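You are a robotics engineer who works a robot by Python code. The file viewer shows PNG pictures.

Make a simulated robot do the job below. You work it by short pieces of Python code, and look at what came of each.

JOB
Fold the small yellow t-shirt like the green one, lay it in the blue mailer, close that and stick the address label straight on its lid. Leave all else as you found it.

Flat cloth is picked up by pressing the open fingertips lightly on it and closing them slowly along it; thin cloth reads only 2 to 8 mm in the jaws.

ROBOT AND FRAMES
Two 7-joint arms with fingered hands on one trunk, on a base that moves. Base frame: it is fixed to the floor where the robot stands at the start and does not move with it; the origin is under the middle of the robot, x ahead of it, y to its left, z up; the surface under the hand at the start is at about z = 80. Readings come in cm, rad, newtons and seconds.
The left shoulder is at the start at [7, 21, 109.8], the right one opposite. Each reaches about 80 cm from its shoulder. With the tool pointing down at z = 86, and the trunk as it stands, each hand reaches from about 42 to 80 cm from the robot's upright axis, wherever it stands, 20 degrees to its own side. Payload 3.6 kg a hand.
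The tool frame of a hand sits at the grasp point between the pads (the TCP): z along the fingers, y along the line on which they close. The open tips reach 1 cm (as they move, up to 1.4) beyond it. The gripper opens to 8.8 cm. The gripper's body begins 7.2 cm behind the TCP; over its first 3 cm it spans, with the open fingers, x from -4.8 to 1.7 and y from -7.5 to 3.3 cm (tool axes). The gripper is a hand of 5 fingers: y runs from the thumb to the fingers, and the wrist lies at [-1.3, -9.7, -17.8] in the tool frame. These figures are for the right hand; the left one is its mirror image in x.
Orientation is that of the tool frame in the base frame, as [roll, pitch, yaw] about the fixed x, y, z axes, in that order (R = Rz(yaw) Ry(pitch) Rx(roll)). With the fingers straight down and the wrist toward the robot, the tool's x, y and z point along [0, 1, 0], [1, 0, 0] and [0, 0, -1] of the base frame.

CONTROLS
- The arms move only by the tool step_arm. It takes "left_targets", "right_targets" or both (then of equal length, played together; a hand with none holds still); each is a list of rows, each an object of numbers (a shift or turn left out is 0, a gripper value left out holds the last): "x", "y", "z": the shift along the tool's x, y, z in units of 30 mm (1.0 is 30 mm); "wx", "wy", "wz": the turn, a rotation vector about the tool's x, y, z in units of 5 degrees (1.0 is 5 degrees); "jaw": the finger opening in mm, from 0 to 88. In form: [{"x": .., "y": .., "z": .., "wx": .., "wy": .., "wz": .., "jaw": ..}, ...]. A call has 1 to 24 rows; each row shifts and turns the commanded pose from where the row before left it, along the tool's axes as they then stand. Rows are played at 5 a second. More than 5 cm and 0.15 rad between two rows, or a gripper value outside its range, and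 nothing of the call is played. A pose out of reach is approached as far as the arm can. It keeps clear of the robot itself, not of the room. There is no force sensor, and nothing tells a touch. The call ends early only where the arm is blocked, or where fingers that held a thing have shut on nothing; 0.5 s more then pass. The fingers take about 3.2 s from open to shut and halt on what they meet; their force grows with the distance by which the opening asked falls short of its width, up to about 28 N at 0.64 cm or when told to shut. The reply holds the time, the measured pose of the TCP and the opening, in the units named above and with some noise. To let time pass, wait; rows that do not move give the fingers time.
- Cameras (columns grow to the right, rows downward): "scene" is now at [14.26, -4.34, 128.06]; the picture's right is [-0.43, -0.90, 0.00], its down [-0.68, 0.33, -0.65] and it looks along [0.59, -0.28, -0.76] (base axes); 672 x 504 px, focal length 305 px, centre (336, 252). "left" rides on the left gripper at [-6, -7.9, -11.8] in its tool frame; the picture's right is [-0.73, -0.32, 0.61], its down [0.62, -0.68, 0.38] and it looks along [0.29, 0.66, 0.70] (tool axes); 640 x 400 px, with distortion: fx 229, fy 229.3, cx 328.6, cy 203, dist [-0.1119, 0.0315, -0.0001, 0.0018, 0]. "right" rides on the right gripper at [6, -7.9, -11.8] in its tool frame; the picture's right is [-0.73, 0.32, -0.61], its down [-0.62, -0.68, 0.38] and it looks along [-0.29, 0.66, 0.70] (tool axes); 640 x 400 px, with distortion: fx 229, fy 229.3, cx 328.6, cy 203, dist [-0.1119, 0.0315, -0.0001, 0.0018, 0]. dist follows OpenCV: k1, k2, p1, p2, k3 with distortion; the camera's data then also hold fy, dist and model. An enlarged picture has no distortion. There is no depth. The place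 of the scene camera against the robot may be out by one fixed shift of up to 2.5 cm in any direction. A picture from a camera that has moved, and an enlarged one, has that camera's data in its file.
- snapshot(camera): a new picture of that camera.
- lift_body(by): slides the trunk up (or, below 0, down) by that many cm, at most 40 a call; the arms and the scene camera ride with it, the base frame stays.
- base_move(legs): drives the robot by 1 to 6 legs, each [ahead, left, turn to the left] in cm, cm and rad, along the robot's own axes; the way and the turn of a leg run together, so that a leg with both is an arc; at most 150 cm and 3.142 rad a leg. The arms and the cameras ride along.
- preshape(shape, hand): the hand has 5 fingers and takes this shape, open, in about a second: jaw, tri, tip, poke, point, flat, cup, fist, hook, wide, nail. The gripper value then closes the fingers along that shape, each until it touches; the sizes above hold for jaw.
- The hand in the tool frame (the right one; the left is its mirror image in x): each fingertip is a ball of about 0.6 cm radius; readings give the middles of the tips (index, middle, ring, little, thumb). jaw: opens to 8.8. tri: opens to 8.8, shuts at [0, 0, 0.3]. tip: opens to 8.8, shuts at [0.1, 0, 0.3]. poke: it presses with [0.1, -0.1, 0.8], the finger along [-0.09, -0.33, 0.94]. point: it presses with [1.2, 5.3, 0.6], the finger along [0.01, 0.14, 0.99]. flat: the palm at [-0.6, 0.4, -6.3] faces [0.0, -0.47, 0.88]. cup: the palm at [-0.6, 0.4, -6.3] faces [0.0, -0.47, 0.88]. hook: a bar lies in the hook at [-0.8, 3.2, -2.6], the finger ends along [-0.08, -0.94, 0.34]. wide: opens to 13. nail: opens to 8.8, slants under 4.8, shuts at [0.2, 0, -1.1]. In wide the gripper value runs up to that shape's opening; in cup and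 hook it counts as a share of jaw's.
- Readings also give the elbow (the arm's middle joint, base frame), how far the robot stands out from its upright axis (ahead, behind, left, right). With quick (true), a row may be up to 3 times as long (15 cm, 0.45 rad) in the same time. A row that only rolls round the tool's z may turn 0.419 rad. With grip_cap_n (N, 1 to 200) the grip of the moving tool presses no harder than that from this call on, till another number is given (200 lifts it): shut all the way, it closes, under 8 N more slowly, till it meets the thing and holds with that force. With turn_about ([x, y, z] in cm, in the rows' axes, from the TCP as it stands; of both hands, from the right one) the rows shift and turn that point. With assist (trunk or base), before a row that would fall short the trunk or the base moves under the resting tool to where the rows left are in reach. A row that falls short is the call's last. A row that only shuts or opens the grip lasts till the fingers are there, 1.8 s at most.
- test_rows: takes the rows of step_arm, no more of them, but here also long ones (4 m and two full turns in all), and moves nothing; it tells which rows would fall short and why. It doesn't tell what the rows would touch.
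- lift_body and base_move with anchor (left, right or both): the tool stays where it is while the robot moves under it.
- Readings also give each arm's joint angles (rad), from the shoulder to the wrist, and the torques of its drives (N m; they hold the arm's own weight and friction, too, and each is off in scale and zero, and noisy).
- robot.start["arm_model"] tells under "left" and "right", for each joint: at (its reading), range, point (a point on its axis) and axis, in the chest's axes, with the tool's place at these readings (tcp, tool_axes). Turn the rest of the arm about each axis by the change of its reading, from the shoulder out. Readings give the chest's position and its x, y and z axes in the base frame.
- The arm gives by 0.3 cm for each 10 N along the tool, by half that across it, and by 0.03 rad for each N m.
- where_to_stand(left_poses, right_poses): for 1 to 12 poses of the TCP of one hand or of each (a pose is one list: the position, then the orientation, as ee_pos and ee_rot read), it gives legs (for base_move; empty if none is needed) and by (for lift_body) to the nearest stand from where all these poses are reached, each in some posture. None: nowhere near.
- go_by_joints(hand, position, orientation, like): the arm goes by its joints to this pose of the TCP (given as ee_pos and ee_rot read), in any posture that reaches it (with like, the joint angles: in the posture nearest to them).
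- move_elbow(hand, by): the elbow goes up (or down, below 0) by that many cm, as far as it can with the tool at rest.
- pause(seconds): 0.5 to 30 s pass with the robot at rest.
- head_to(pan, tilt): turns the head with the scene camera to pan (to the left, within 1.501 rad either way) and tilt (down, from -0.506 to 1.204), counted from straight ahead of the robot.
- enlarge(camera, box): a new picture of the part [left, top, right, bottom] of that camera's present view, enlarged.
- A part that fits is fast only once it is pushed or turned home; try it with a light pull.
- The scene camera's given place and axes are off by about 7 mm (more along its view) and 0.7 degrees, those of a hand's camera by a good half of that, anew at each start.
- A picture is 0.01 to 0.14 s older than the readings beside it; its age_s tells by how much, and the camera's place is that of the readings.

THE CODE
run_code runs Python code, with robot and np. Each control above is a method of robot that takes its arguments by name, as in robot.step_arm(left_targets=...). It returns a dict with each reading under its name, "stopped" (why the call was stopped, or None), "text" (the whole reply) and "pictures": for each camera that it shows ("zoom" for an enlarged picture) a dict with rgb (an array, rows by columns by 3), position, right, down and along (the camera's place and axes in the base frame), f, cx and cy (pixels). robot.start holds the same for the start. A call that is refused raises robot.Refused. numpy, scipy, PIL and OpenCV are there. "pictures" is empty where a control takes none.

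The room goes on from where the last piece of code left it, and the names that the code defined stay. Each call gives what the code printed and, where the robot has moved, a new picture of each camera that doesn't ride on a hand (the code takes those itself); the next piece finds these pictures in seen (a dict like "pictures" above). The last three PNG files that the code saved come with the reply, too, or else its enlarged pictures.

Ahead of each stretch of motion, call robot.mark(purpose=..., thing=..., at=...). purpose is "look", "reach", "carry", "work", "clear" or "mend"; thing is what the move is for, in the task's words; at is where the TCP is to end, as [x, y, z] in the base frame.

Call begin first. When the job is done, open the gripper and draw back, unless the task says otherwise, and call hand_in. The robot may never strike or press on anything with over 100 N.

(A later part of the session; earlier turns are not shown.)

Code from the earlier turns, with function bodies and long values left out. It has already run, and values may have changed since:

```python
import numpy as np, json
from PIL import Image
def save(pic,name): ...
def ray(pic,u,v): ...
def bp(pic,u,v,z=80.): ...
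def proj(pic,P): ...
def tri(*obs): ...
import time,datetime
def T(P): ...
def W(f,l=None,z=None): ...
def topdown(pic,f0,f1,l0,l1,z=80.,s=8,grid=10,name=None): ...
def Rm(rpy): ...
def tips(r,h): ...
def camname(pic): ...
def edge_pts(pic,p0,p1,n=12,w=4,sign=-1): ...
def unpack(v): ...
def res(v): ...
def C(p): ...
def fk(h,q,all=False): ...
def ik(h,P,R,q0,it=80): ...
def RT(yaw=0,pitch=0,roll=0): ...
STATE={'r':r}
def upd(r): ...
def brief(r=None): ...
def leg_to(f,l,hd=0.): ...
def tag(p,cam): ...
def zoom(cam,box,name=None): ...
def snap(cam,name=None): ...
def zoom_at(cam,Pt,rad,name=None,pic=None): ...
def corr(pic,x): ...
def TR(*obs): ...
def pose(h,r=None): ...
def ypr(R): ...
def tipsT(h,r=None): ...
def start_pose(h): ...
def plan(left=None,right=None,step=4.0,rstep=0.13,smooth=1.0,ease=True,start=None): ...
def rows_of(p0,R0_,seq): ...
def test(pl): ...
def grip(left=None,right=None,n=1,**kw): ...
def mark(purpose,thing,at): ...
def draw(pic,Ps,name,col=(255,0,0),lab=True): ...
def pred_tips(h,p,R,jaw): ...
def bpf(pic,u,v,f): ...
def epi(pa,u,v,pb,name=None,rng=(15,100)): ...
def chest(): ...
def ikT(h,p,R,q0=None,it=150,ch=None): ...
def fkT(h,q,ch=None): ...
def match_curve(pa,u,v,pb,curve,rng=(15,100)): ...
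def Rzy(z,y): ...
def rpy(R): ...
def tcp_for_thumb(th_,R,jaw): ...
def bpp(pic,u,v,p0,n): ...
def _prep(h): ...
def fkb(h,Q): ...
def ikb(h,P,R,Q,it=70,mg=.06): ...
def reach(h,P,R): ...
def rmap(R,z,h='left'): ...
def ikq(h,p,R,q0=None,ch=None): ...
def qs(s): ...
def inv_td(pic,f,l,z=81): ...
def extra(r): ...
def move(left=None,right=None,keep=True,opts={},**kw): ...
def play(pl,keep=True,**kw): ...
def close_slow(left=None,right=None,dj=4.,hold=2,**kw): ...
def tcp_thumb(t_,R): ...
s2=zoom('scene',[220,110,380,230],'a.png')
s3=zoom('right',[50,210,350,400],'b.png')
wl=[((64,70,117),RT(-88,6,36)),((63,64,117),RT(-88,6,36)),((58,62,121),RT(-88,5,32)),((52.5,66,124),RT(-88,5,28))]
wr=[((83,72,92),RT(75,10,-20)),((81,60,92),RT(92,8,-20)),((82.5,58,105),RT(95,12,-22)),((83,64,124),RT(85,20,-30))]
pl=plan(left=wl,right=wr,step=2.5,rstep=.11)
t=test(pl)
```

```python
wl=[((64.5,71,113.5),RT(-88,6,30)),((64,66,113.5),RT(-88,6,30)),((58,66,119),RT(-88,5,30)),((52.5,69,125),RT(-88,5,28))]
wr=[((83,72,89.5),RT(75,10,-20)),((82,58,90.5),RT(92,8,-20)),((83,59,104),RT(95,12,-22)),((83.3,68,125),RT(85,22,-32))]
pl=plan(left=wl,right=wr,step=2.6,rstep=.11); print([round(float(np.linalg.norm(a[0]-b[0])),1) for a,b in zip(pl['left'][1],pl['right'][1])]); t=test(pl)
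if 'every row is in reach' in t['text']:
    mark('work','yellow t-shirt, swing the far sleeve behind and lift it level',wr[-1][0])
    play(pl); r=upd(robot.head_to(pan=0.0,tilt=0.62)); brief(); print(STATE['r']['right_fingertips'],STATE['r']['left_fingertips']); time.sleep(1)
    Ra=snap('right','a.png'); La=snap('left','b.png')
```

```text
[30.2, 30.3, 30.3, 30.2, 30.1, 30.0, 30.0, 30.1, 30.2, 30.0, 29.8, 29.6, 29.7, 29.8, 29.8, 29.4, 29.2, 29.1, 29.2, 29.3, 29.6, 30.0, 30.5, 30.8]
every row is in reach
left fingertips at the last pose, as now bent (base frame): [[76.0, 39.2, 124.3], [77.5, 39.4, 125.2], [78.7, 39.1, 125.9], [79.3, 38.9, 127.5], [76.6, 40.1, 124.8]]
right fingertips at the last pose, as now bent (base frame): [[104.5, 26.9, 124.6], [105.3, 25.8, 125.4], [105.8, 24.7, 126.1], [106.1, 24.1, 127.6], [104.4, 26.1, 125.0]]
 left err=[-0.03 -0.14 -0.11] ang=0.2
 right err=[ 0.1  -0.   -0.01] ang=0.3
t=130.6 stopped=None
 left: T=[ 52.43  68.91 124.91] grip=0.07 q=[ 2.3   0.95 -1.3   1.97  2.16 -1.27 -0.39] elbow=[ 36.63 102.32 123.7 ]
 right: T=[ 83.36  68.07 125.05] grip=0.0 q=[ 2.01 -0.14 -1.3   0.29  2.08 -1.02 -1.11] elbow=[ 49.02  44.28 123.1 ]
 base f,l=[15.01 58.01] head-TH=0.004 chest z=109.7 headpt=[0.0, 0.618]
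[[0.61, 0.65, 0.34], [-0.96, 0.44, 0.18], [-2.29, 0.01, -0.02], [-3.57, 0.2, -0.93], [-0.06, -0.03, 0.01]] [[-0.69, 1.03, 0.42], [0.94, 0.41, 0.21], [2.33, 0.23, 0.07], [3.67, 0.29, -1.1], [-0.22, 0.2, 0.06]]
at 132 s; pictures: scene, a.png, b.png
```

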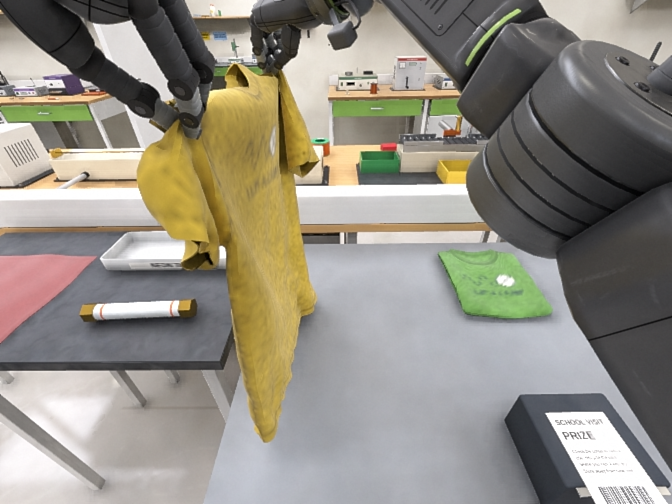

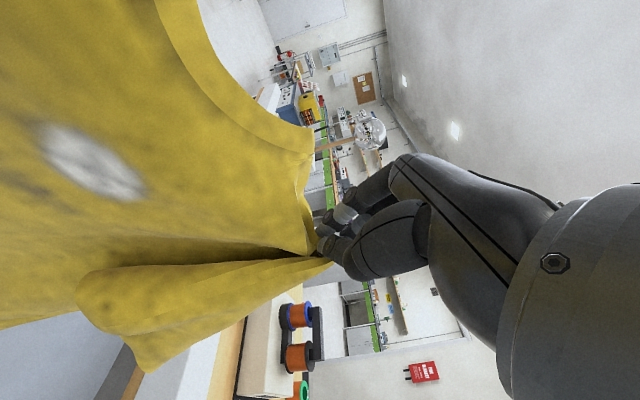

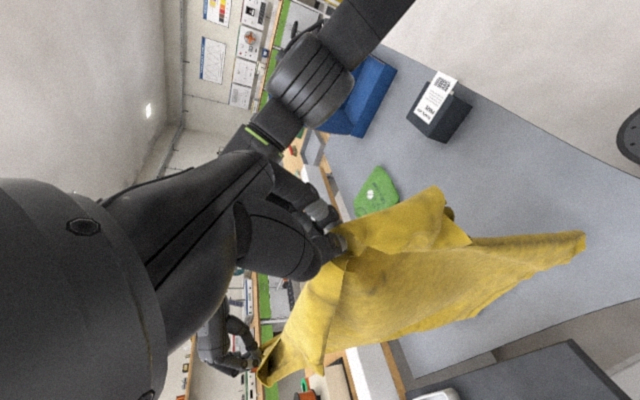

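```python
Sa=snap('scene'); La=snap('left')
s2=zoom('scene',[170,270,410,450],'a.png'); s3=zoom('left',[400,190,620,340],'b.png'); s1=zoom('scene',[100,50,400,275],'c.png')
print('near hem',TR((Sa,267,441),(La,586,242)))
print('far hem',TR((Sa,313,310),(La,470,314)))
```

```text
near hem (array([50.76, 68.67, 82.75]), [0.18, 0.18])
far hem (array([85.53, 66.34, 70.37]), [1.44, 1.44])
at 132 s; pictures: a.png, b.png, c.png
```

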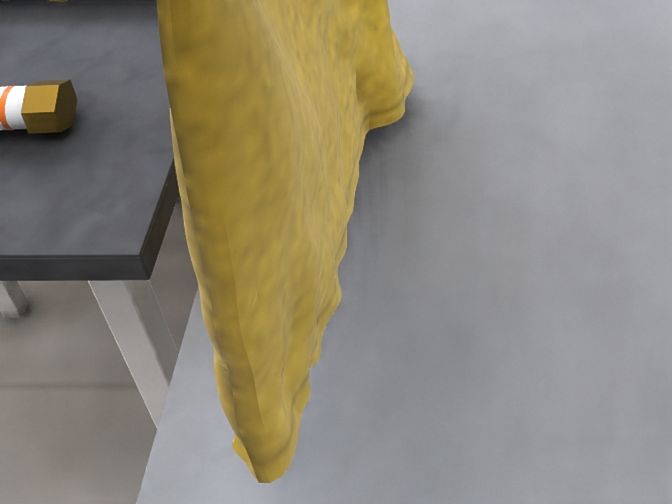

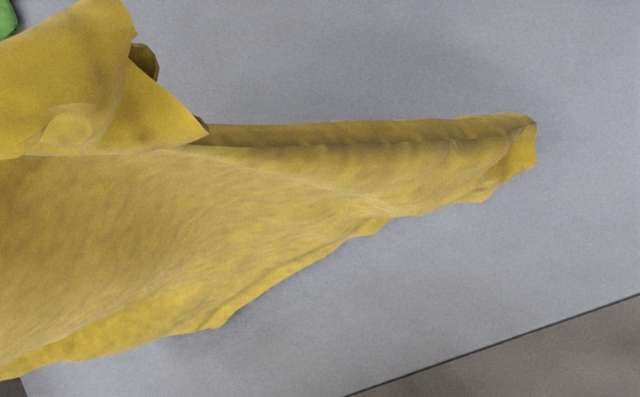

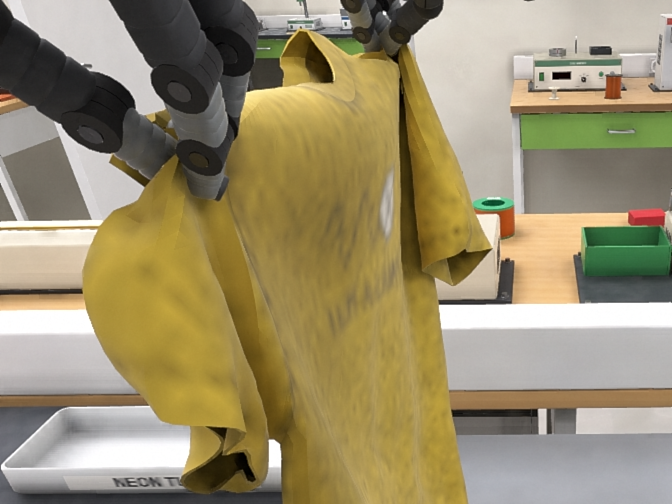

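```python
fl,fr=51.5,82.3
wl0=[((fl,74.5,125.5),RT(-88,8,28))]; wr0=[((fr,74.5,128),RT(72,48,-30))]
wl=[((fl,74,120.7),RT(-88,8,25)),((fl,61.5,110),RT(-88,4,15)),((fl,48,97),RT(-85,8,8)),((fl,41,89.5),RT(-82,15,5))]
wr=[((fr,73.5,123),RT(75,45,-28)),((fr,60,111),RT(82,35,-25)),((fr,46,97),RT(88,25,-25)),((fr,38.5,89.5),RT(90,20,-25))]
t=test(plan(left=wl0+wl+[((fl,37.3,82.8),RT(-80,20,5))],right=wr0+wr+[((fr,34.5,82.8),RT(90,18,-25))],step=2.6))
if 'every row is in reach' in t['text']:
    mark('work','yellow t-shirt, lay it face down',(fr,38.5,89.5))
    move(left=wl0,right=wr0,step=1.3,rstep=.08,smooth=1.5); time.sleep(2.5); brief()
    Sa=snap('scene','a.png'); La=snap('left','b.png')
```

```text
every row is in reach
left fingertips at the last pose, as now bent (base frame): [[61.5, 10.9, 82.7], [63.2, 11.2, 82.9], [64.6, 11.1, 83.0], [65.9, 11.1, 84.2], [62.1, 11.8, 82.8]]
right fingertips at the last pose, as now bent (base frame): [[89.1, -2.7, 82.3], [90.1, -3.8, 82.9], [90.8, -4.8, 83.5], [91.4, -5.4, 85.0], [89.1, -3.7, 82.6]]
 left err=[-0.05 -0.1  -0.05] ang=0.2
 right err=[ 0.05 -0.01  0.01] ang=0.2
t=134.4 stopped=None
 left: T=[ 51.45  74.4  125.45] grip=0.07 q=[ 2.26  1.11 -1.24  1.97  2.24 -1.34 -0.5 ] elbow=[ 34.01 105.29 120.7 ]
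 right: T=[ 82.35  74.49 128.01] grip=0.0 q=[ 2.03  0.04 -1.62  0.92  1.7  -0.28 -0.09] elbow=[ 49.91  38.62 123.3 ]
 base f,l=[15.01 58.01] head-TH=0.004 chest z=109.7 headpt=[0.0, 0.618]
at 136 s; pictures: scene, a.png, b.png
```

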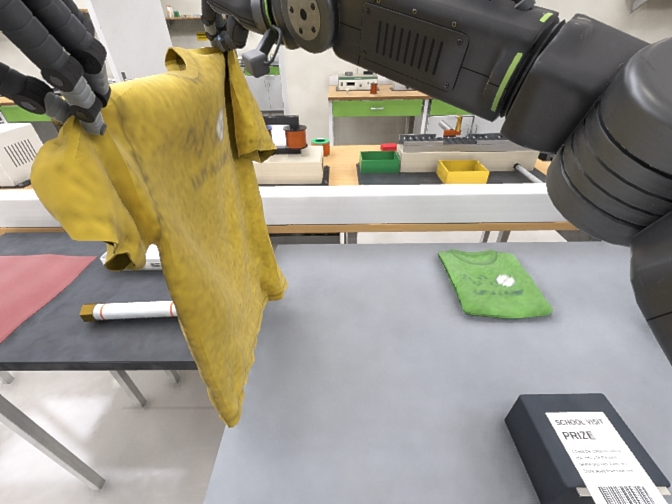

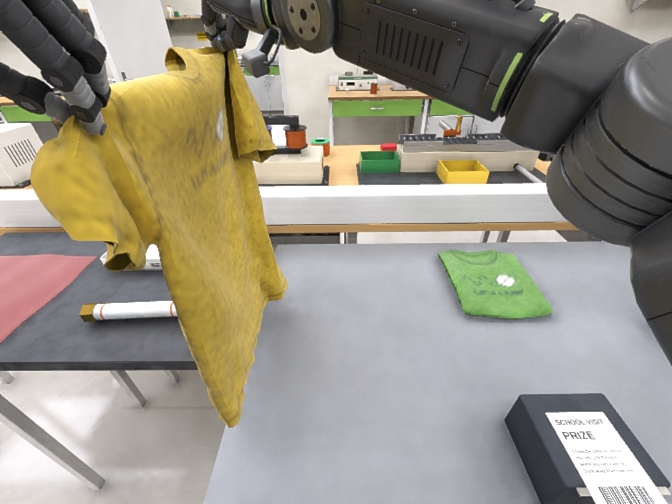

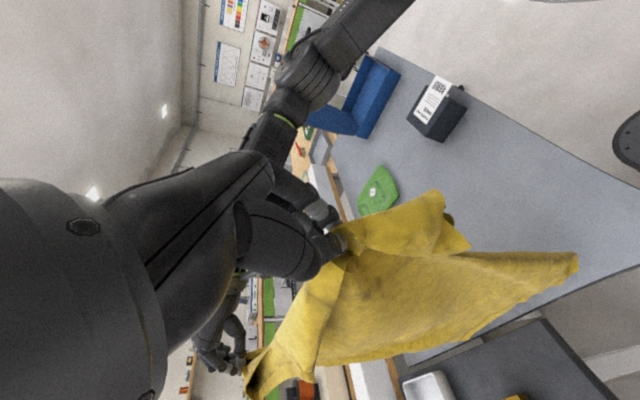

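```python
print('near hem',TR((Sa,232,427),(La,578,262)))
for uv in[(283,298),(287,285),(268,300),(258,335),(247,380)]: print(uv,T(bp(C(Sa),*uv,z=83)),T(bp(C(Sa),*uv,z=82)))
s2=zoom('scene',[150,260,380,432],'a.png')
Ra=snap('right','b.png')
```

```text
near hem (array([52.29, 73.88, 83.65]), [0.26, 0.26])
(283, 298) [78.76 70.75 83.  ] [79.78 71.02 82.  ]
(287, 285) [82.91 70.47 83.  ] [84.02 70.74 82.  ]
(268, 300) [78.17 73.88 83.  ] [79.18 74.22 82.  ]
(258, 335) [68.89 74.   83.  ] [69.7  74.34 82.  ]
(247, 380) [59.69 73.81 83.  ] [60.3  74.15 82.  ]
at 136 s; pictures: a.png, b.png
```

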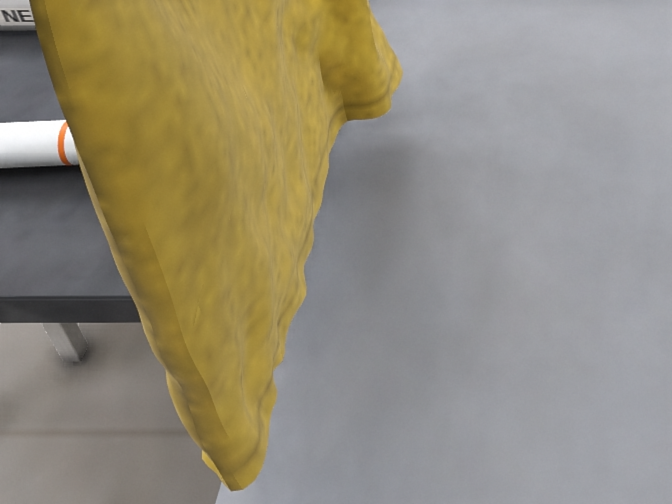

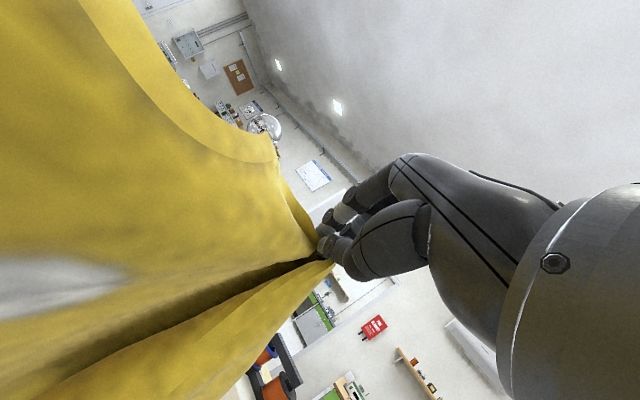

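```python
wl=[((fl,77.2,125),RT(-88,8,27)),((fl,77,119),RT(-88,8,24)),((fl,73,116),RT(-88,6,21)),((fl,61.5,107.5),RT(-88,4,14)),((fl,48,95.5),RT(-85,8,8)),((fl,41,89),RT(-82,15,5))]
wr=[((fr,77.2,127.3),RT(72,50,-30)),((fr,77,121),RT(73,47,-29)),((fr,73,118),RT(76,44,-28)),((fr,60,108.5),RT(82,35,-25)),((fr,46,96),RT(88,25,-25)),((fr,38.5,89),RT(90,20,-25))]
pl=plan(left=wl,right=wr,step=[1.0,1.6,2,2.6,2.6,2]); t=test(pl); print(len(pl['left'][1]))
if 'every row is in reach' in t['text']:
    mark('work','yellow t-shirt, lay it face down',(fr,38.5,89))
    play(pl); r=upd(robot.head_to(pan=0.0,tilt=0.85)); brief(); print(STATE['r']['right_fingertips'],STATE['r']['left_fingertips'])
    Ra=snap('right','a.png'); La=snap('left','b.png')
```

```text
every row is in reach
left fingertips at the last pose, as now bent (base frame): [[63.2, 14.2, 88.8], [64.9, 14.4, 89.0], [66.3, 14.2, 89.2], [67.5, 14.1, 90.4], [63.8, 15.1, 89.0]]
right fingertips at the last pose, as now bent (base frame): [[90.8, 0.9, 88.5], [91.8, -0.2, 89.2], [92.5, -1.2, 89.8], [93.0, -1.8, 91.2], [90.8, 0.0, 88.8]]
29
 left err=[-0.17 -0.15 -0.13] ang=0.3
 right err=[-0.04 -0.11 -0.02] ang=0.4
 left err=[-0.   -0.03 -0.13] ang=0.4
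 right err=[0.04 0.03 0.01] ang=0.2
t=144.6 stopped=None
 left: T=[51.52 40.95 88.87] grip=0.05 q=[ 1.55  0.24 -1.74  2.03  0.85 -0.66  0.69] elbow=[ 52.68  83.46 108.4 ]
 right: T=[82.36 38.51 89.  ] grip=0.0 q=[ 1.21  0.68 -1.11  0.98  2.19 -1.04 -1.69] elbow=[ 46.6   19.82 101.8 ]
 base f,l=[15.01 58.01] head-TH=0.004 chest z=109.6 headpt=[0.0, 0.85]
[[0.64, 0.66, 0.32], [-0.96, 0.44, 0.18], [-2.29, 0.01, -0.02], [-3.57, 0.2, -0.93], [0.04, 0.15, -0.01]] [[-0.69, 1.03, 0.42], [0.94, 0.41, 0.21], [2.33, 0.23, 0.07], [3.67, 0.29, -1.1], [-0.22, 0.2, 0.06]]
at 145 s; pictures: scene, a.png, b.png
```

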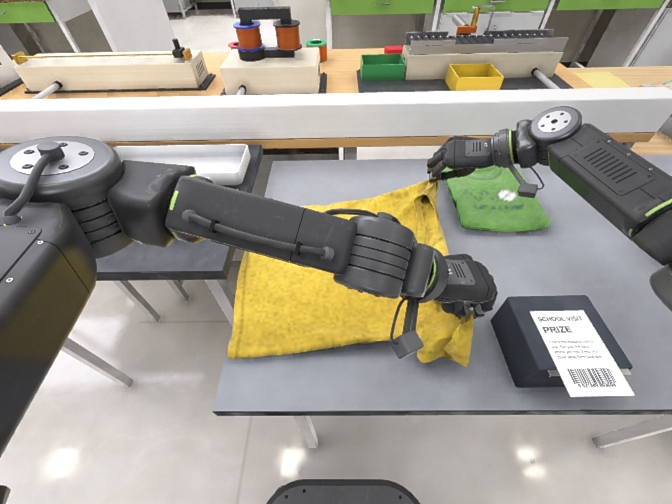

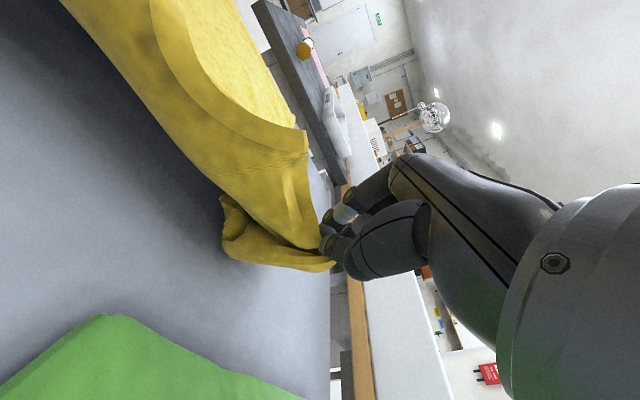

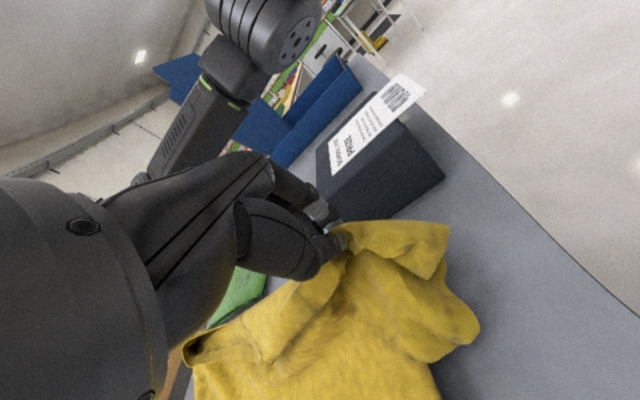

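```python
s1=zoom('scene',[215,160,515,385],'a.png')
topdown(C(s1),42,92,25,82,z=80.4,s=13,grid=5,name='b.png');
s3=zoom('left',[150,200,500,400],'c.png')
```

```text
at 145 s; pictures: a.png, b.png, c.png
```

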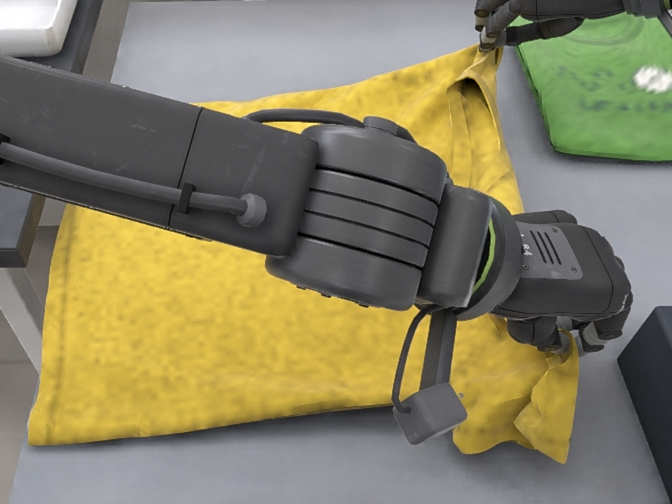

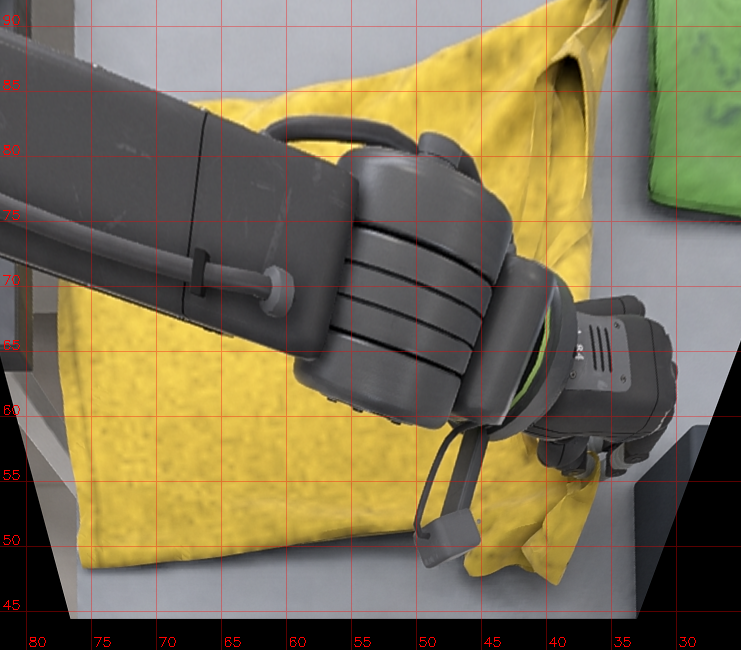

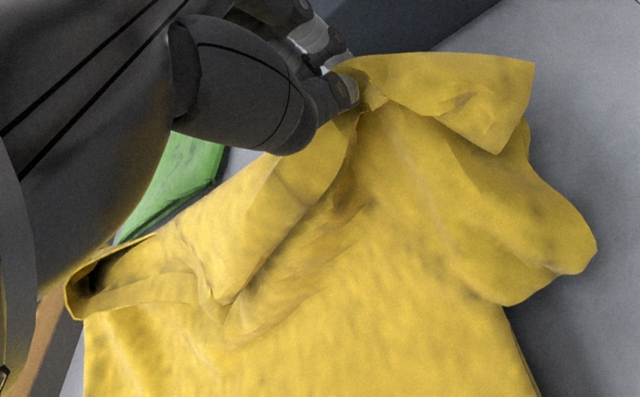

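```python
wl=[((51,39.5,85.5),RT(-92,12,3)),((50.8,38.6,82.6),RT(-100,9,2))]
wr=[((82.5,36.5,85.5),RT(92,20,-25)),((82.6,35.2,82.8),RT(95,20,-25))]
pl=plan(left=wl,right=wr,step=1.5); t=test(pl)
if 'every row is in reach' in t['text']:
    mark('work','yellow t-shirt, lay the shoulders down',wl[-1][0])
    play(pl); grip(left=20)
    mark('reach','yellow t-shirt, flopped collar',(56,50,95))
    move(left=[((50.8,39.3,87.5),None,24),((54,50,96),RT(-80,10,5),24)],step=[1.8,3]); brief()
    Ra=snap('right','a.png'); La=snap('left','b.png'); s1=zoom('scene',[330,170,530,380],'c.png')
```

```text
every row is in reach
left fingertips at the last pose, as now bent (base frame): [[61.2, 12.9, 82.3], [62.8, 12.5, 82.4], [64.1, 11.8, 82.6], [65.2, 11.2, 83.7], [62.0, 13.4, 82.6]]
right fingertips at the last pose, as now bent (base frame): [[89.6, -2.4, 82.5], [90.7, -3.4, 83.1], [91.5, -4.4, 83.7], [92.1, -4.9, 85.1], [89.7, -3.2, 82.8]]
 left err=[ 0.04 -0.02 -0.2 ] ang=0.5
 right err=[ 0.09 -0.02 -0.03] ang=0.2
grip 2.02 0.0 None
 left err=[-0.03 -0.01 -0.1 ] ang=0.2
t=150.5 stopped=None
 left: T=[53.97 49.99 95.9 ] grip=2.29 q=[ 1.97  0.47 -1.89  2.15  1.36 -0.51  0.47] elbow=[ 48.83  90.49 119.9 ]
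 right: T=[82.68 35.2  82.77] grip=0.0 q=[ 1.2   0.52 -1.09  0.52  2.26 -1.27 -2.05] elbow=[ 48.8   24.06 100.7 ]
 base f,l=[15.01 58.01] head-TH=0.004 chest z=109.58 headpt=[0.0, 0.85]
at 151 s; pictures: scene, a.png, b.png, c.png
```

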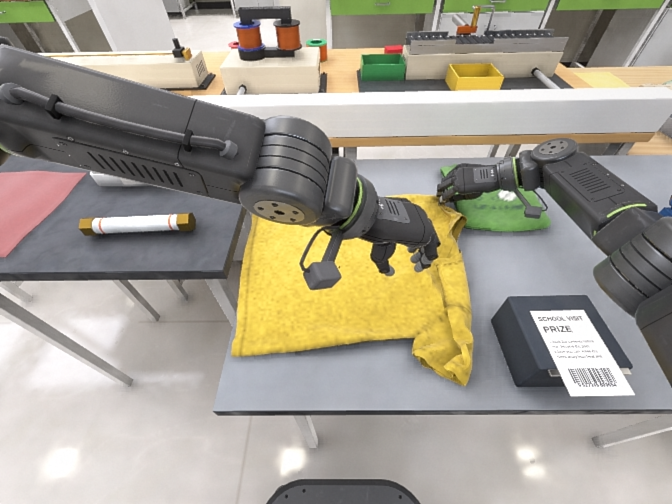

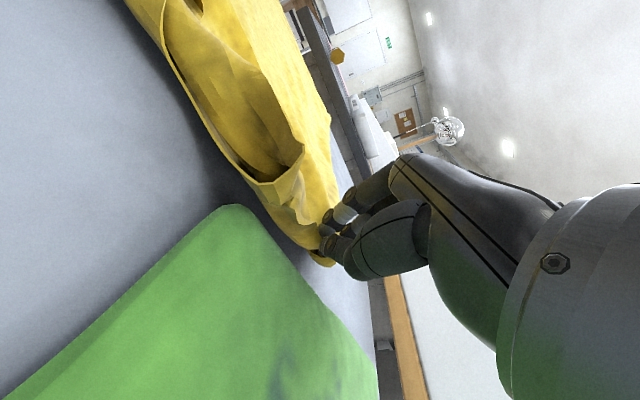

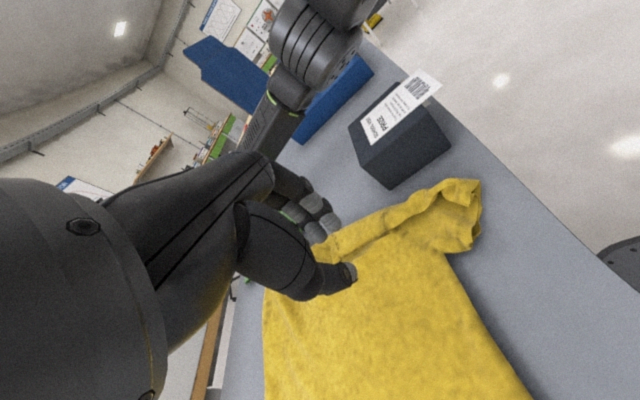

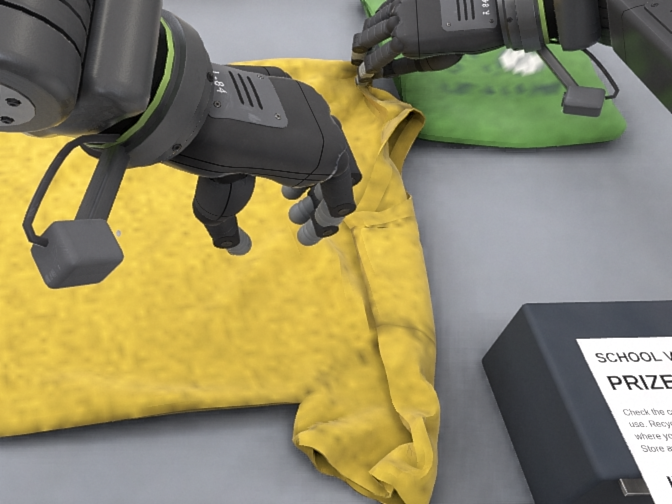

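```python
s1=zoom('scene',[390,185,500,290],'a.png'); s2=zoom('scene',[390,285,500,390]); s3=zoom('left',[280,160,500,290],'c.png')
a=topdown(C(s1),60,84,26,50,z=81,s=22,grid=2); b=topdown(C(s2),42,60,26,50,z=81,s=22,grid=2)
Image.fromarray(np.vstack([a,b])).save('b.png')
```

```text
at 151 s; pictures: a.png, c.png, b.png
```

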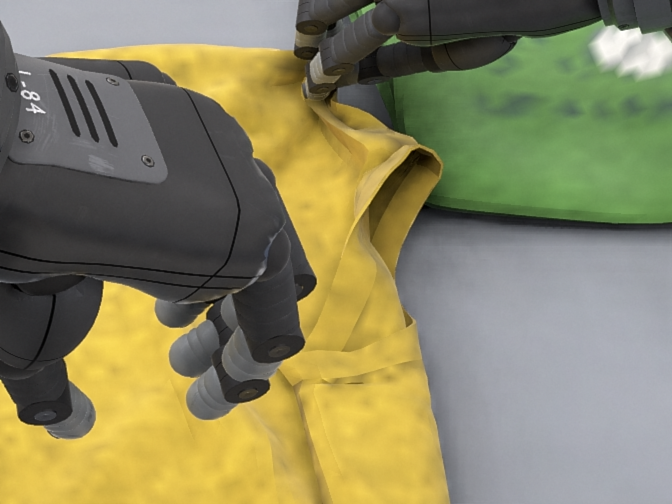

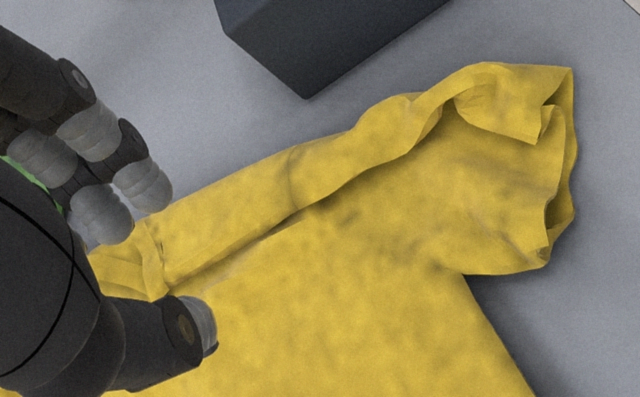

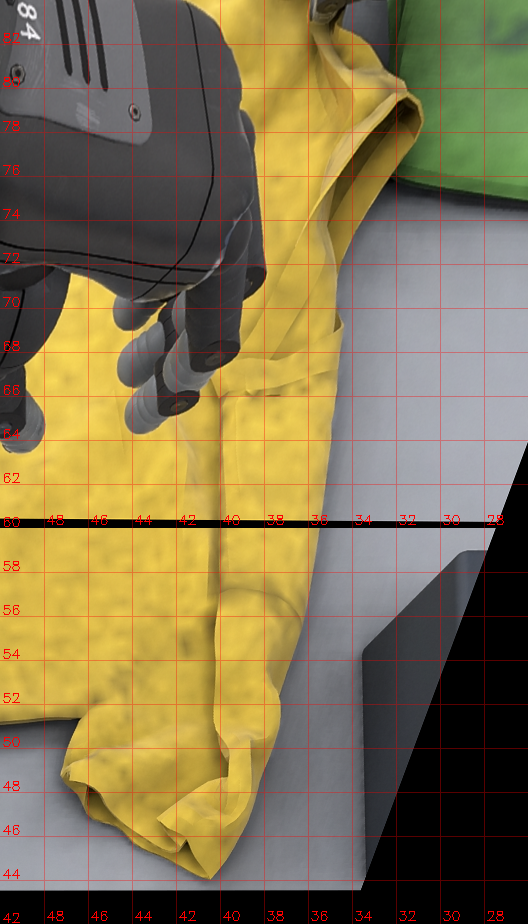

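```python
s4=zoom('scene',[410,250,490,350],'a.png'); s3=zoom('left',[320,180,460,270],'b.png')
```

```text
at 151 s; pictures: a.png, b.png
```

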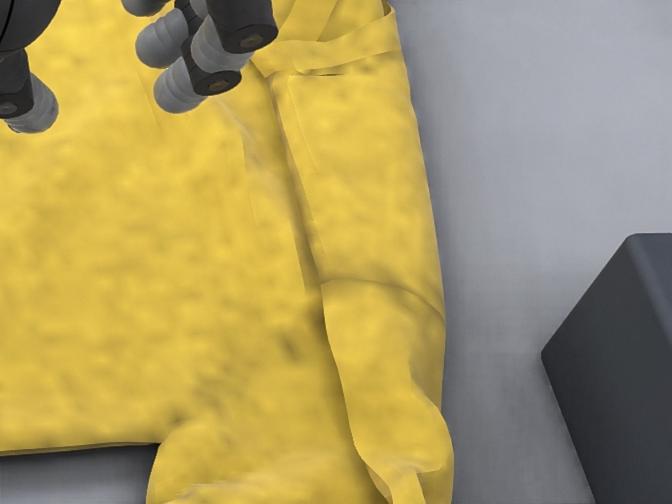

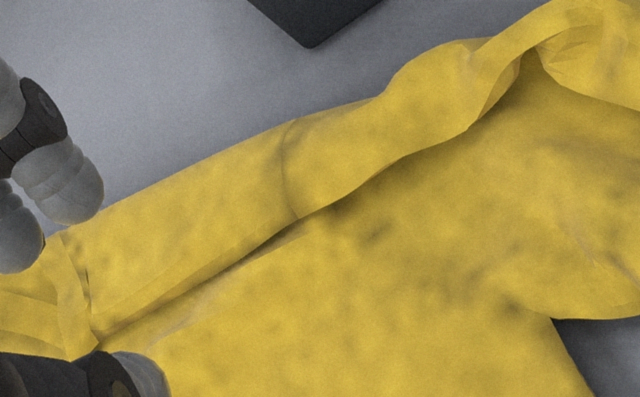

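```python
print('seam edge',TR((s4,320,283),(s3,298,218)),'seam fold',TR((s4,443,320),(s3,296,119)))
print('collar base',TR((s4,268,78),(s3,97,338)))
print('spot on back',TR((s4,291,348),(s3,368,238)))
print('armpit',TR((s4,161,443),(s3,551,318)))
ce=[(268,78),(285,140),(303,215),(320,283),(328,335),(345,400),(358,445),(375,475)]
for uv in[(150,312),(200,283),(250,250),(340,198),(390,165),(430,147),(470,125)]: print(uv,match_curve(s3,*uv,s4,ce,rng=(10,50)))
```

```text
seam edge (array([56.86, 40.2 , 81.53]), [0.08, 0.08]) seam fold (array([56.  , 36.11, 80.81]), [0.21, 0.21])
collar base (array([65.9 , 40.02, 81.22]), [0.14, 0.14])
spot on back (array([55.52, 40.98, 79.77]), [0.2, 0.2])
armpit (array([51.55, 46.19, 80.73]), [0.08, 0.08])
(150, 312) (array([63.83, 39.85, 80.8 ]), array([281.08, 125.69]), np.float64(0.2))
(200, 283) (array([61.47, 39.9 , 80.86]), array([294.23, 178.46]), np.float64(0.8))
(250, 250) (array([58.98, 40.17, 81.39]), array([306.49, 228.95]), np.float64(0.3))
(340, 198) (array([55.33, 40.46, 81.76]), array([325.33, 317.67]), np.float64(0.4))
(390, 165) (array([53.37, 40.67, 82.19]), array([336.28, 366.67]), np.float64(0.7))
(430, 147) (array([52.24, 40.49, 81.73]), array([346.67, 405.77]), np.float64(0.2))
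(470, 125) (array([51.01, 40.42, 81.57]), array([358., 445.]), np.float64(0.4))
at 151 s; pictures: none, as the robot has not moved
```

```python
RLf=RT(-88,33,3); loc=np.array([0,-2.15,.3])
tw=[(55.6,43,84),(55.6,42.5,81.1),(55.6,40.6,81.05),(56.2,38.9,81.25),(62.3,38.4,81.6)]
wl=[(tcp_thumb(t_,RLf),RLf,30) for t_ in tw]
t=test(plan(left=wl+[((63,33,86),RT(-88,20,3)),((63,29.5,82.5),RT(-88,10,3))],step=2))
if 'every row is in reach' in t['text']:
    mark('work','yellow t-shirt, turn the flopped shoulder open',wl[-1][0])
    move(left=wl,step=[3,1.3,.9,.8,1.3],smooth=.5); brief(); print(tipsT('left'))
    zl=zoom('left',[220,130,480,340],'a.png'); s4=zoom('scene',[390,210,520,360],'b.png'); Ra=snap('right','c.png')
```

```text
every row is in reach
left fingertips at the last pose, as now bent (base frame): [[68.4, -1.7, 82.4], [69.7, -2.2, 82.4], [71.0, -2.7, 82.7], [72.2, -3.2, 83.9], [70.3, 1.4, 81.8]]
 left err=[-0.02 -0.02 -0.11] ang=0.4
t=154.4 stopped=None
 left: T=[62.32 36.74 82.91] grip=2.99 q=[ 1.54  0.07 -2.1   1.41  0.9   0.22  0.62] elbow=[ 52.92  78.49 107.3 ]
 right: T=[82.66 35.19 82.77] grip=0.0 q=[ 1.2   0.52 -1.09  0.53  2.26 -1.27 -2.04] elbow=[ 48.66  23.89 100.6 ]
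 base f,l=[15.01 58.01] head-TH=0.004 chest z=109.58 headpt=[0.0, 0.85]
[[61.94 34.85 83.71]
 [63.32 34.85 83.84]
 [64.74 35.04 84.09]
 [65.92 35.58 85.19]
 [62.26 38.31 81.39]]
at 154 s; pictures: scene, a.png, b.png, c.png
```

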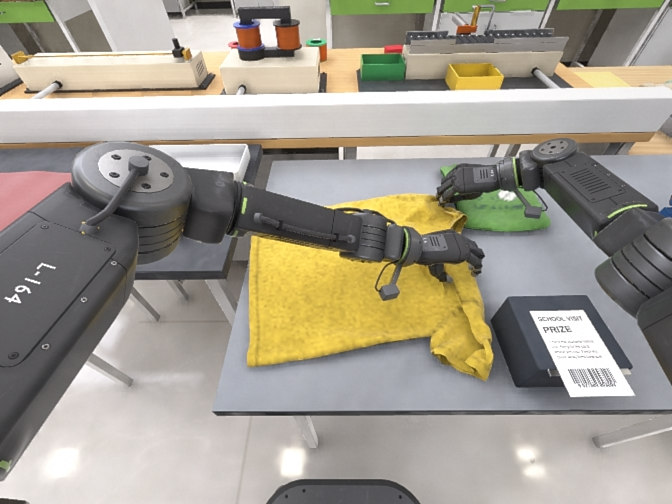

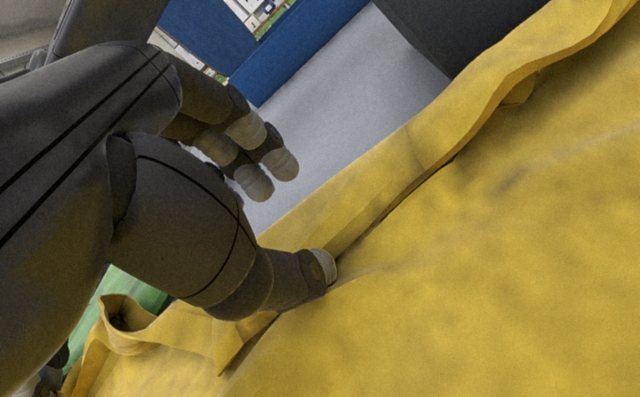

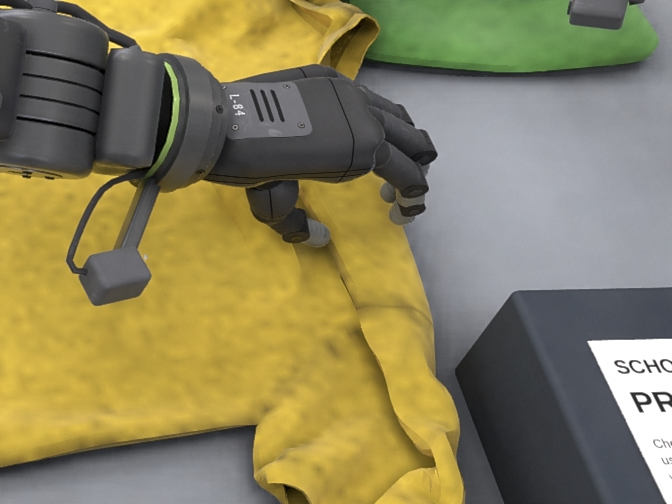

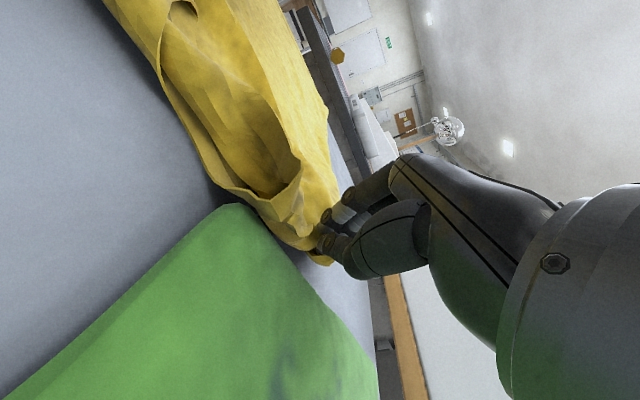

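```python
s4=zoom('scene',[420,265,510,385],'a.png'); s3=zoom('left',[330,110,520,280],'b.png')
Sa=snap('scene'); s1=zoom('scene',[225,170,505,385]); topdown(C(s1),42,92,25,82,z=80.4,s=13,grid=5,name='c.png');
```

```text
at 154 s; pictures: a.png, b.png, c.png
```

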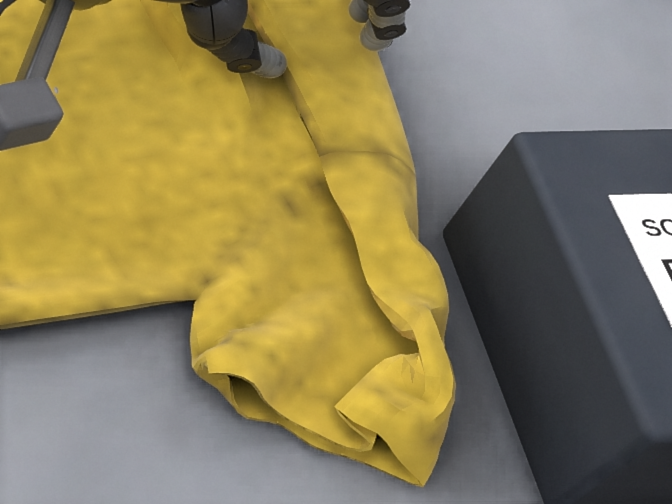

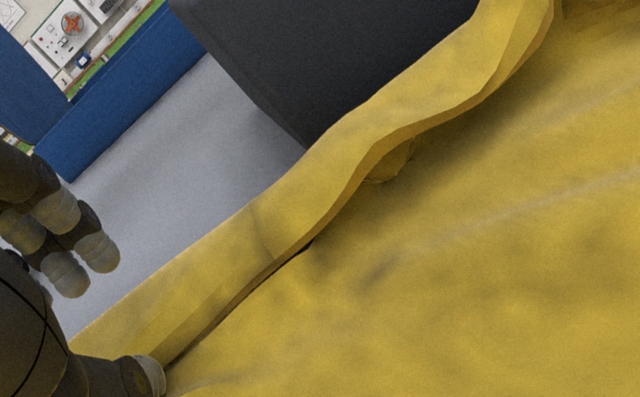

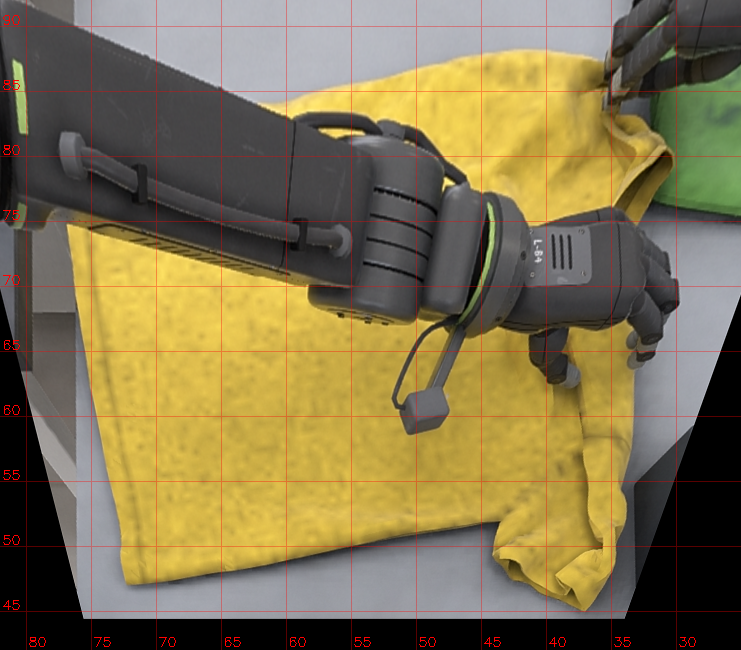

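```python
s3=zoom('left',[220,260,380,380],'b.png'); s4=zoom('right',[130,0,330,200],'a.png'); s5=zoom('right',[140,0,260,75],'c.png')
print(ypr(pose('right')[1]),T(C(s4)['position']))
```

```text
[ 94.9   19.88 -25.02] [73.17 24.23 87.51]
at 154 s; pictures: b.png, a.png, c.png
```

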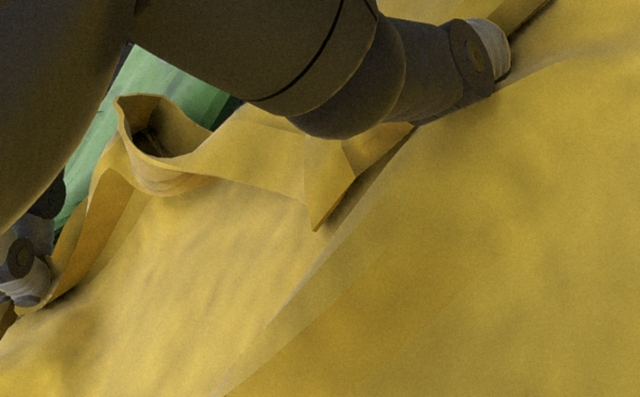

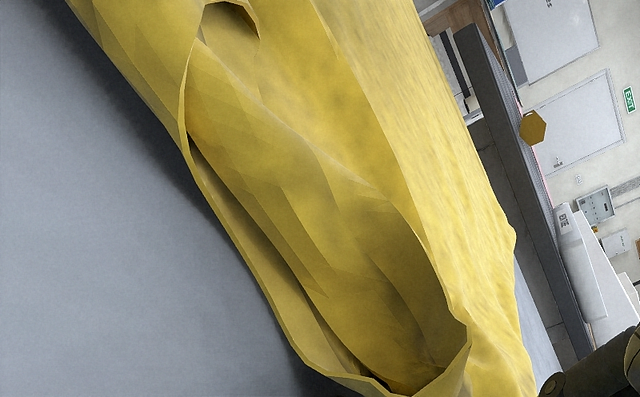

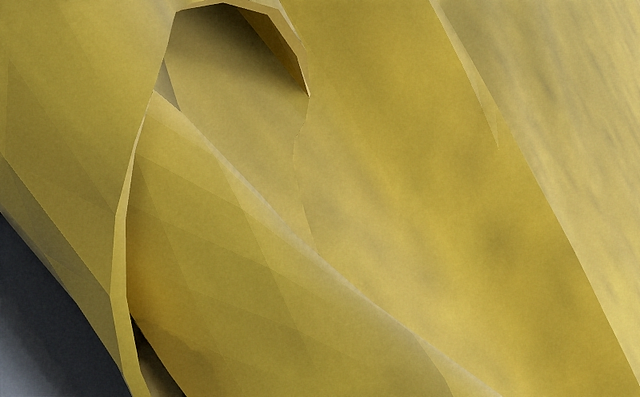

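```python
print('corner',TR((s3,314,231),(s5,309,96)))
band=[(306,205),(305,170),(305,138)]
for uv in[(300,50),(275,15),(225,3),(177,12)]: print(uv,match_curve(s5,*uv,s3,[(314,231),(307,200),(305,170),(305,138),(290,120),(250,105)],rng=(6,40)))
back=[(305,200),(260,185),(215,175),(180,168),(140,160),(120,120)]
for uv in[(300,140),(350,170),(400,210),(435,270),(468,325)]: print('back band',uv,match_curve(s4,*uv,s3,back+[(213,135),(190,155),(160,158)],rng=(6,40)))
print('far corner',TR((s3,118,98),(Ra,255,191)),TR((s3,118,98),(Ra,283,190)))
draw(s3,[(68,38,81),(66,38,81),(68,36,81),(70,36,81),(68,34,81),(66,36,81)],'a.png')
```

```text
corner (array([67.76, 39.53, 80.87]), [0.01, 0.01])
(300, 50) (array([67.74, 38.59, 81.46]), array([305.51, 177.69]), np.float64(0.3))
(275, 15) (array([67.79, 37.64, 81.81]), array([303.08, 135.69]), np.float64(0.3))
(225, 3) (array([67.6 , 37.43, 81.49]), array([305., 138.]), np.float64(16.3))
(177, 12) (array([67.64, 36.98, 81.21]), array([305., 138.]), np.float64(29.8))
back band (300, 140) (array([70.63, 37.27, 81.38]), array([249.62, 182.69]), np.float64(0.8))
back band (350, 170) (array([71.81, 36.94, 82.37]), array([198.85, 171.77]), np.float64(0.3))
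back band (400, 210) (array([73.22, 36.5 , 83.27]), array([151.28, 162.26]), np.float64(0.6))
back band (435, 270) (array([74.83, 35.07, 83.84]), array([127.69, 135.38]), np.float64(0.4))
back band (468, 325) (array([76.17, 33.89, 84.34]), array([120., 120.]), np.float64(9.6))
far corner (array([76.46, 32.28, 83.49]), [1.03, 1.03]) (array([76.77, 32.5 , 83.92]), [0.47, 0.47])
at 154 s; pictures: a.png
```

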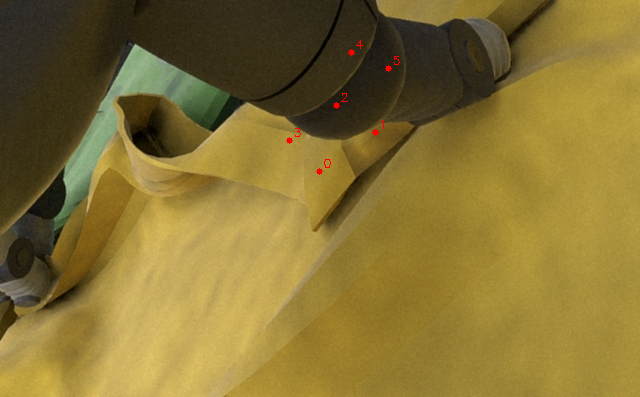

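```python
s4=zoom('scene',[430,265,490,340],'a.png'); s3=zoom('left',[310,170,450,290],'b.png')
```

```text
at 154 s; pictures: a.png, b.png
```

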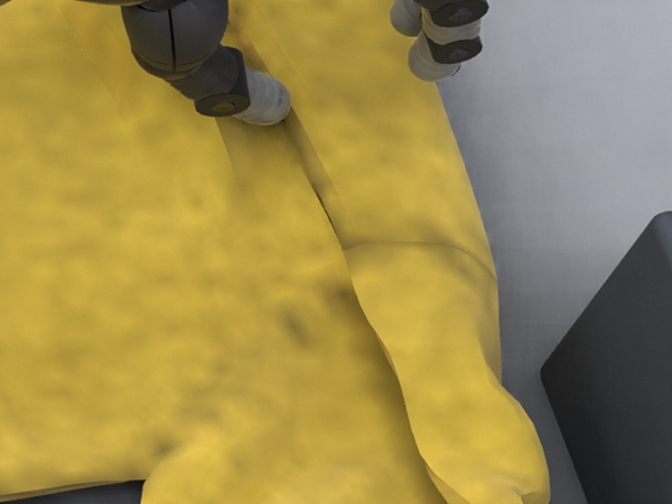

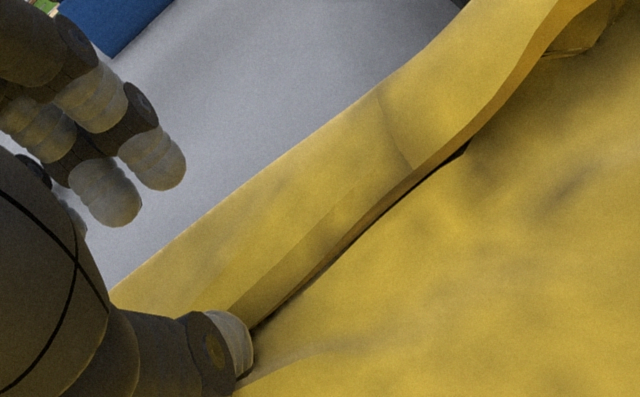

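```python
print('seam edge',TR((s4,343,250),(s3,414,170)),'seam fold',TR((s4,495,278),(s3,378,90)),'spot',TR((s4,296,330),(s3,563,196)))
ce=[(285,118),(305,165),(325,205),(343,250),(358,300),(385,350),(402,390),(415,440),(440,490)]
for uv in[(255,322),(300,280),(350,232),(390,192),(450,142),(490,102),(520,60),(555,8)]: print(uv,match_curve(s3,*uv,s4,ce,rng=(8,50)))
print('base ridge',match_curve(s3,300,355,s4,[(215,120),(228,160),(235,200)],rng=(8,40)))
```

```text
seam edge (array([57.59, 37.61, 81.54]), [0.06, 0.06]) seam fold (array([57.34, 33.74, 81.2 ]), [0.39, 0.39]) spot (array([56.01, 38.83, 80.38]), [0.1, 0.1])
(255, 322) (array([61.73, 37.93, 81.13]), array([286.54, 121.62]), np.float64(0.5))
(300, 280) (array([60.49, 37.86, 81.27]), array([301.92, 157.77]), np.float64(0.1))
(350, 232) (array([59.2 , 37.73, 81.4 ]), array([320.9 , 196.79]), np.float64(0.0))
(390, 192) (array([58.18, 37.69, 81.56]), array([333.77, 226.92]), np.float64(0.6))
(450, 142) (array([56.87, 37.67, 81.65]), array([349.15, 270.51]), np.float64(0.8))
(490, 102) (array([55.97, 37.79, 81.88]), array([357.23, 297.44]), np.float64(0.3))
(520, 60) (array([55.23, 37.8 , 82.17]), array([367.69, 317.95]), np.float64(0.9))
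(555, 8) (array([54.39, 37.83, 82.53]), array([380.85, 342.31]), np.float64(0.9))
base ridge (array([60.57, 39.87, 81.43]), array([225.67, 152.82]), np.float64(0.5))
at 154 s; pictures: none, as the robot has not moved
```

```python
RLf=RT(-60,35,3); loc=np.array([0,-1.7,.28])
tw=[(58,40.8,82.8),(54.0,39.9,81.7),(55.3,37.5,81.55),(56.8,36.4,81.7)]
wl=[(tcp_thumb(t_,RLf),RLf,22) for t_ in tw]; wl[0]=(wl[0][0],RT(-72,34,3),24)
for w in wl: print(pred_tips('left',w[0],w[1],22)[0])
pl=plan(left=wl,step=[1.6,1.4,.9,.8],smooth=.5); t=test(pl)
if 'every row is in reach' in t['text']:
    mark('mend','yellow t-shirt, turn the flopped shoulder open',wl[-1][0])
    play(pl); brief(); print(tipsT('left'))
    zl=zoom('left',[220,130,480,340],'a.png'); s4=zoom('scene',[400,240,520,380],'b.png')
```

```text
[58.65 38.04 84.64]
[54.99 37.19 83.57]
[56.29 34.79 83.42]
[57.79 33.69 83.57]
every row is in reach
left fingertips at the last pose, as now bent (base frame): [[66.6, 5.6, 83.8], [68.0, 5.8, 83.9], [69.5, 6.0, 84.2], [70.6, 6.7, 85.2], [66.8, 9.2, 81.3]]
 left err=[-0.07  0.01 -0.19] ang=0.2
t=157.3 stopped=None
 left: T=[57.33 35.34 82.71] grip=2.41 q=[ 0.67  0.1  -1.28  1.79  0.07 -0.72  0.58] elbow=[42.03 79.34 86.  ]
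 right: T=[82.64 35.19 82.78] grip=0.0 q=[ 1.2   0.52 -1.09  0.52  2.26 -1.27 -2.04] elbow=[ 48.71  24.02 100.7 ]
 base f,l=[15.01 58.01] head-TH=0.004 chest z=109.58 headpt=[0.0, 0.85]
[[57.67 33.7  83.41]
 [58.88 34.5  83.43]
 [60.14 35.26 83.84]
 [60.71 36.31 84.8 ]
 [56.7  36.51 81.49]]
at 157 s; pictures: scene, a.png, b.png
```

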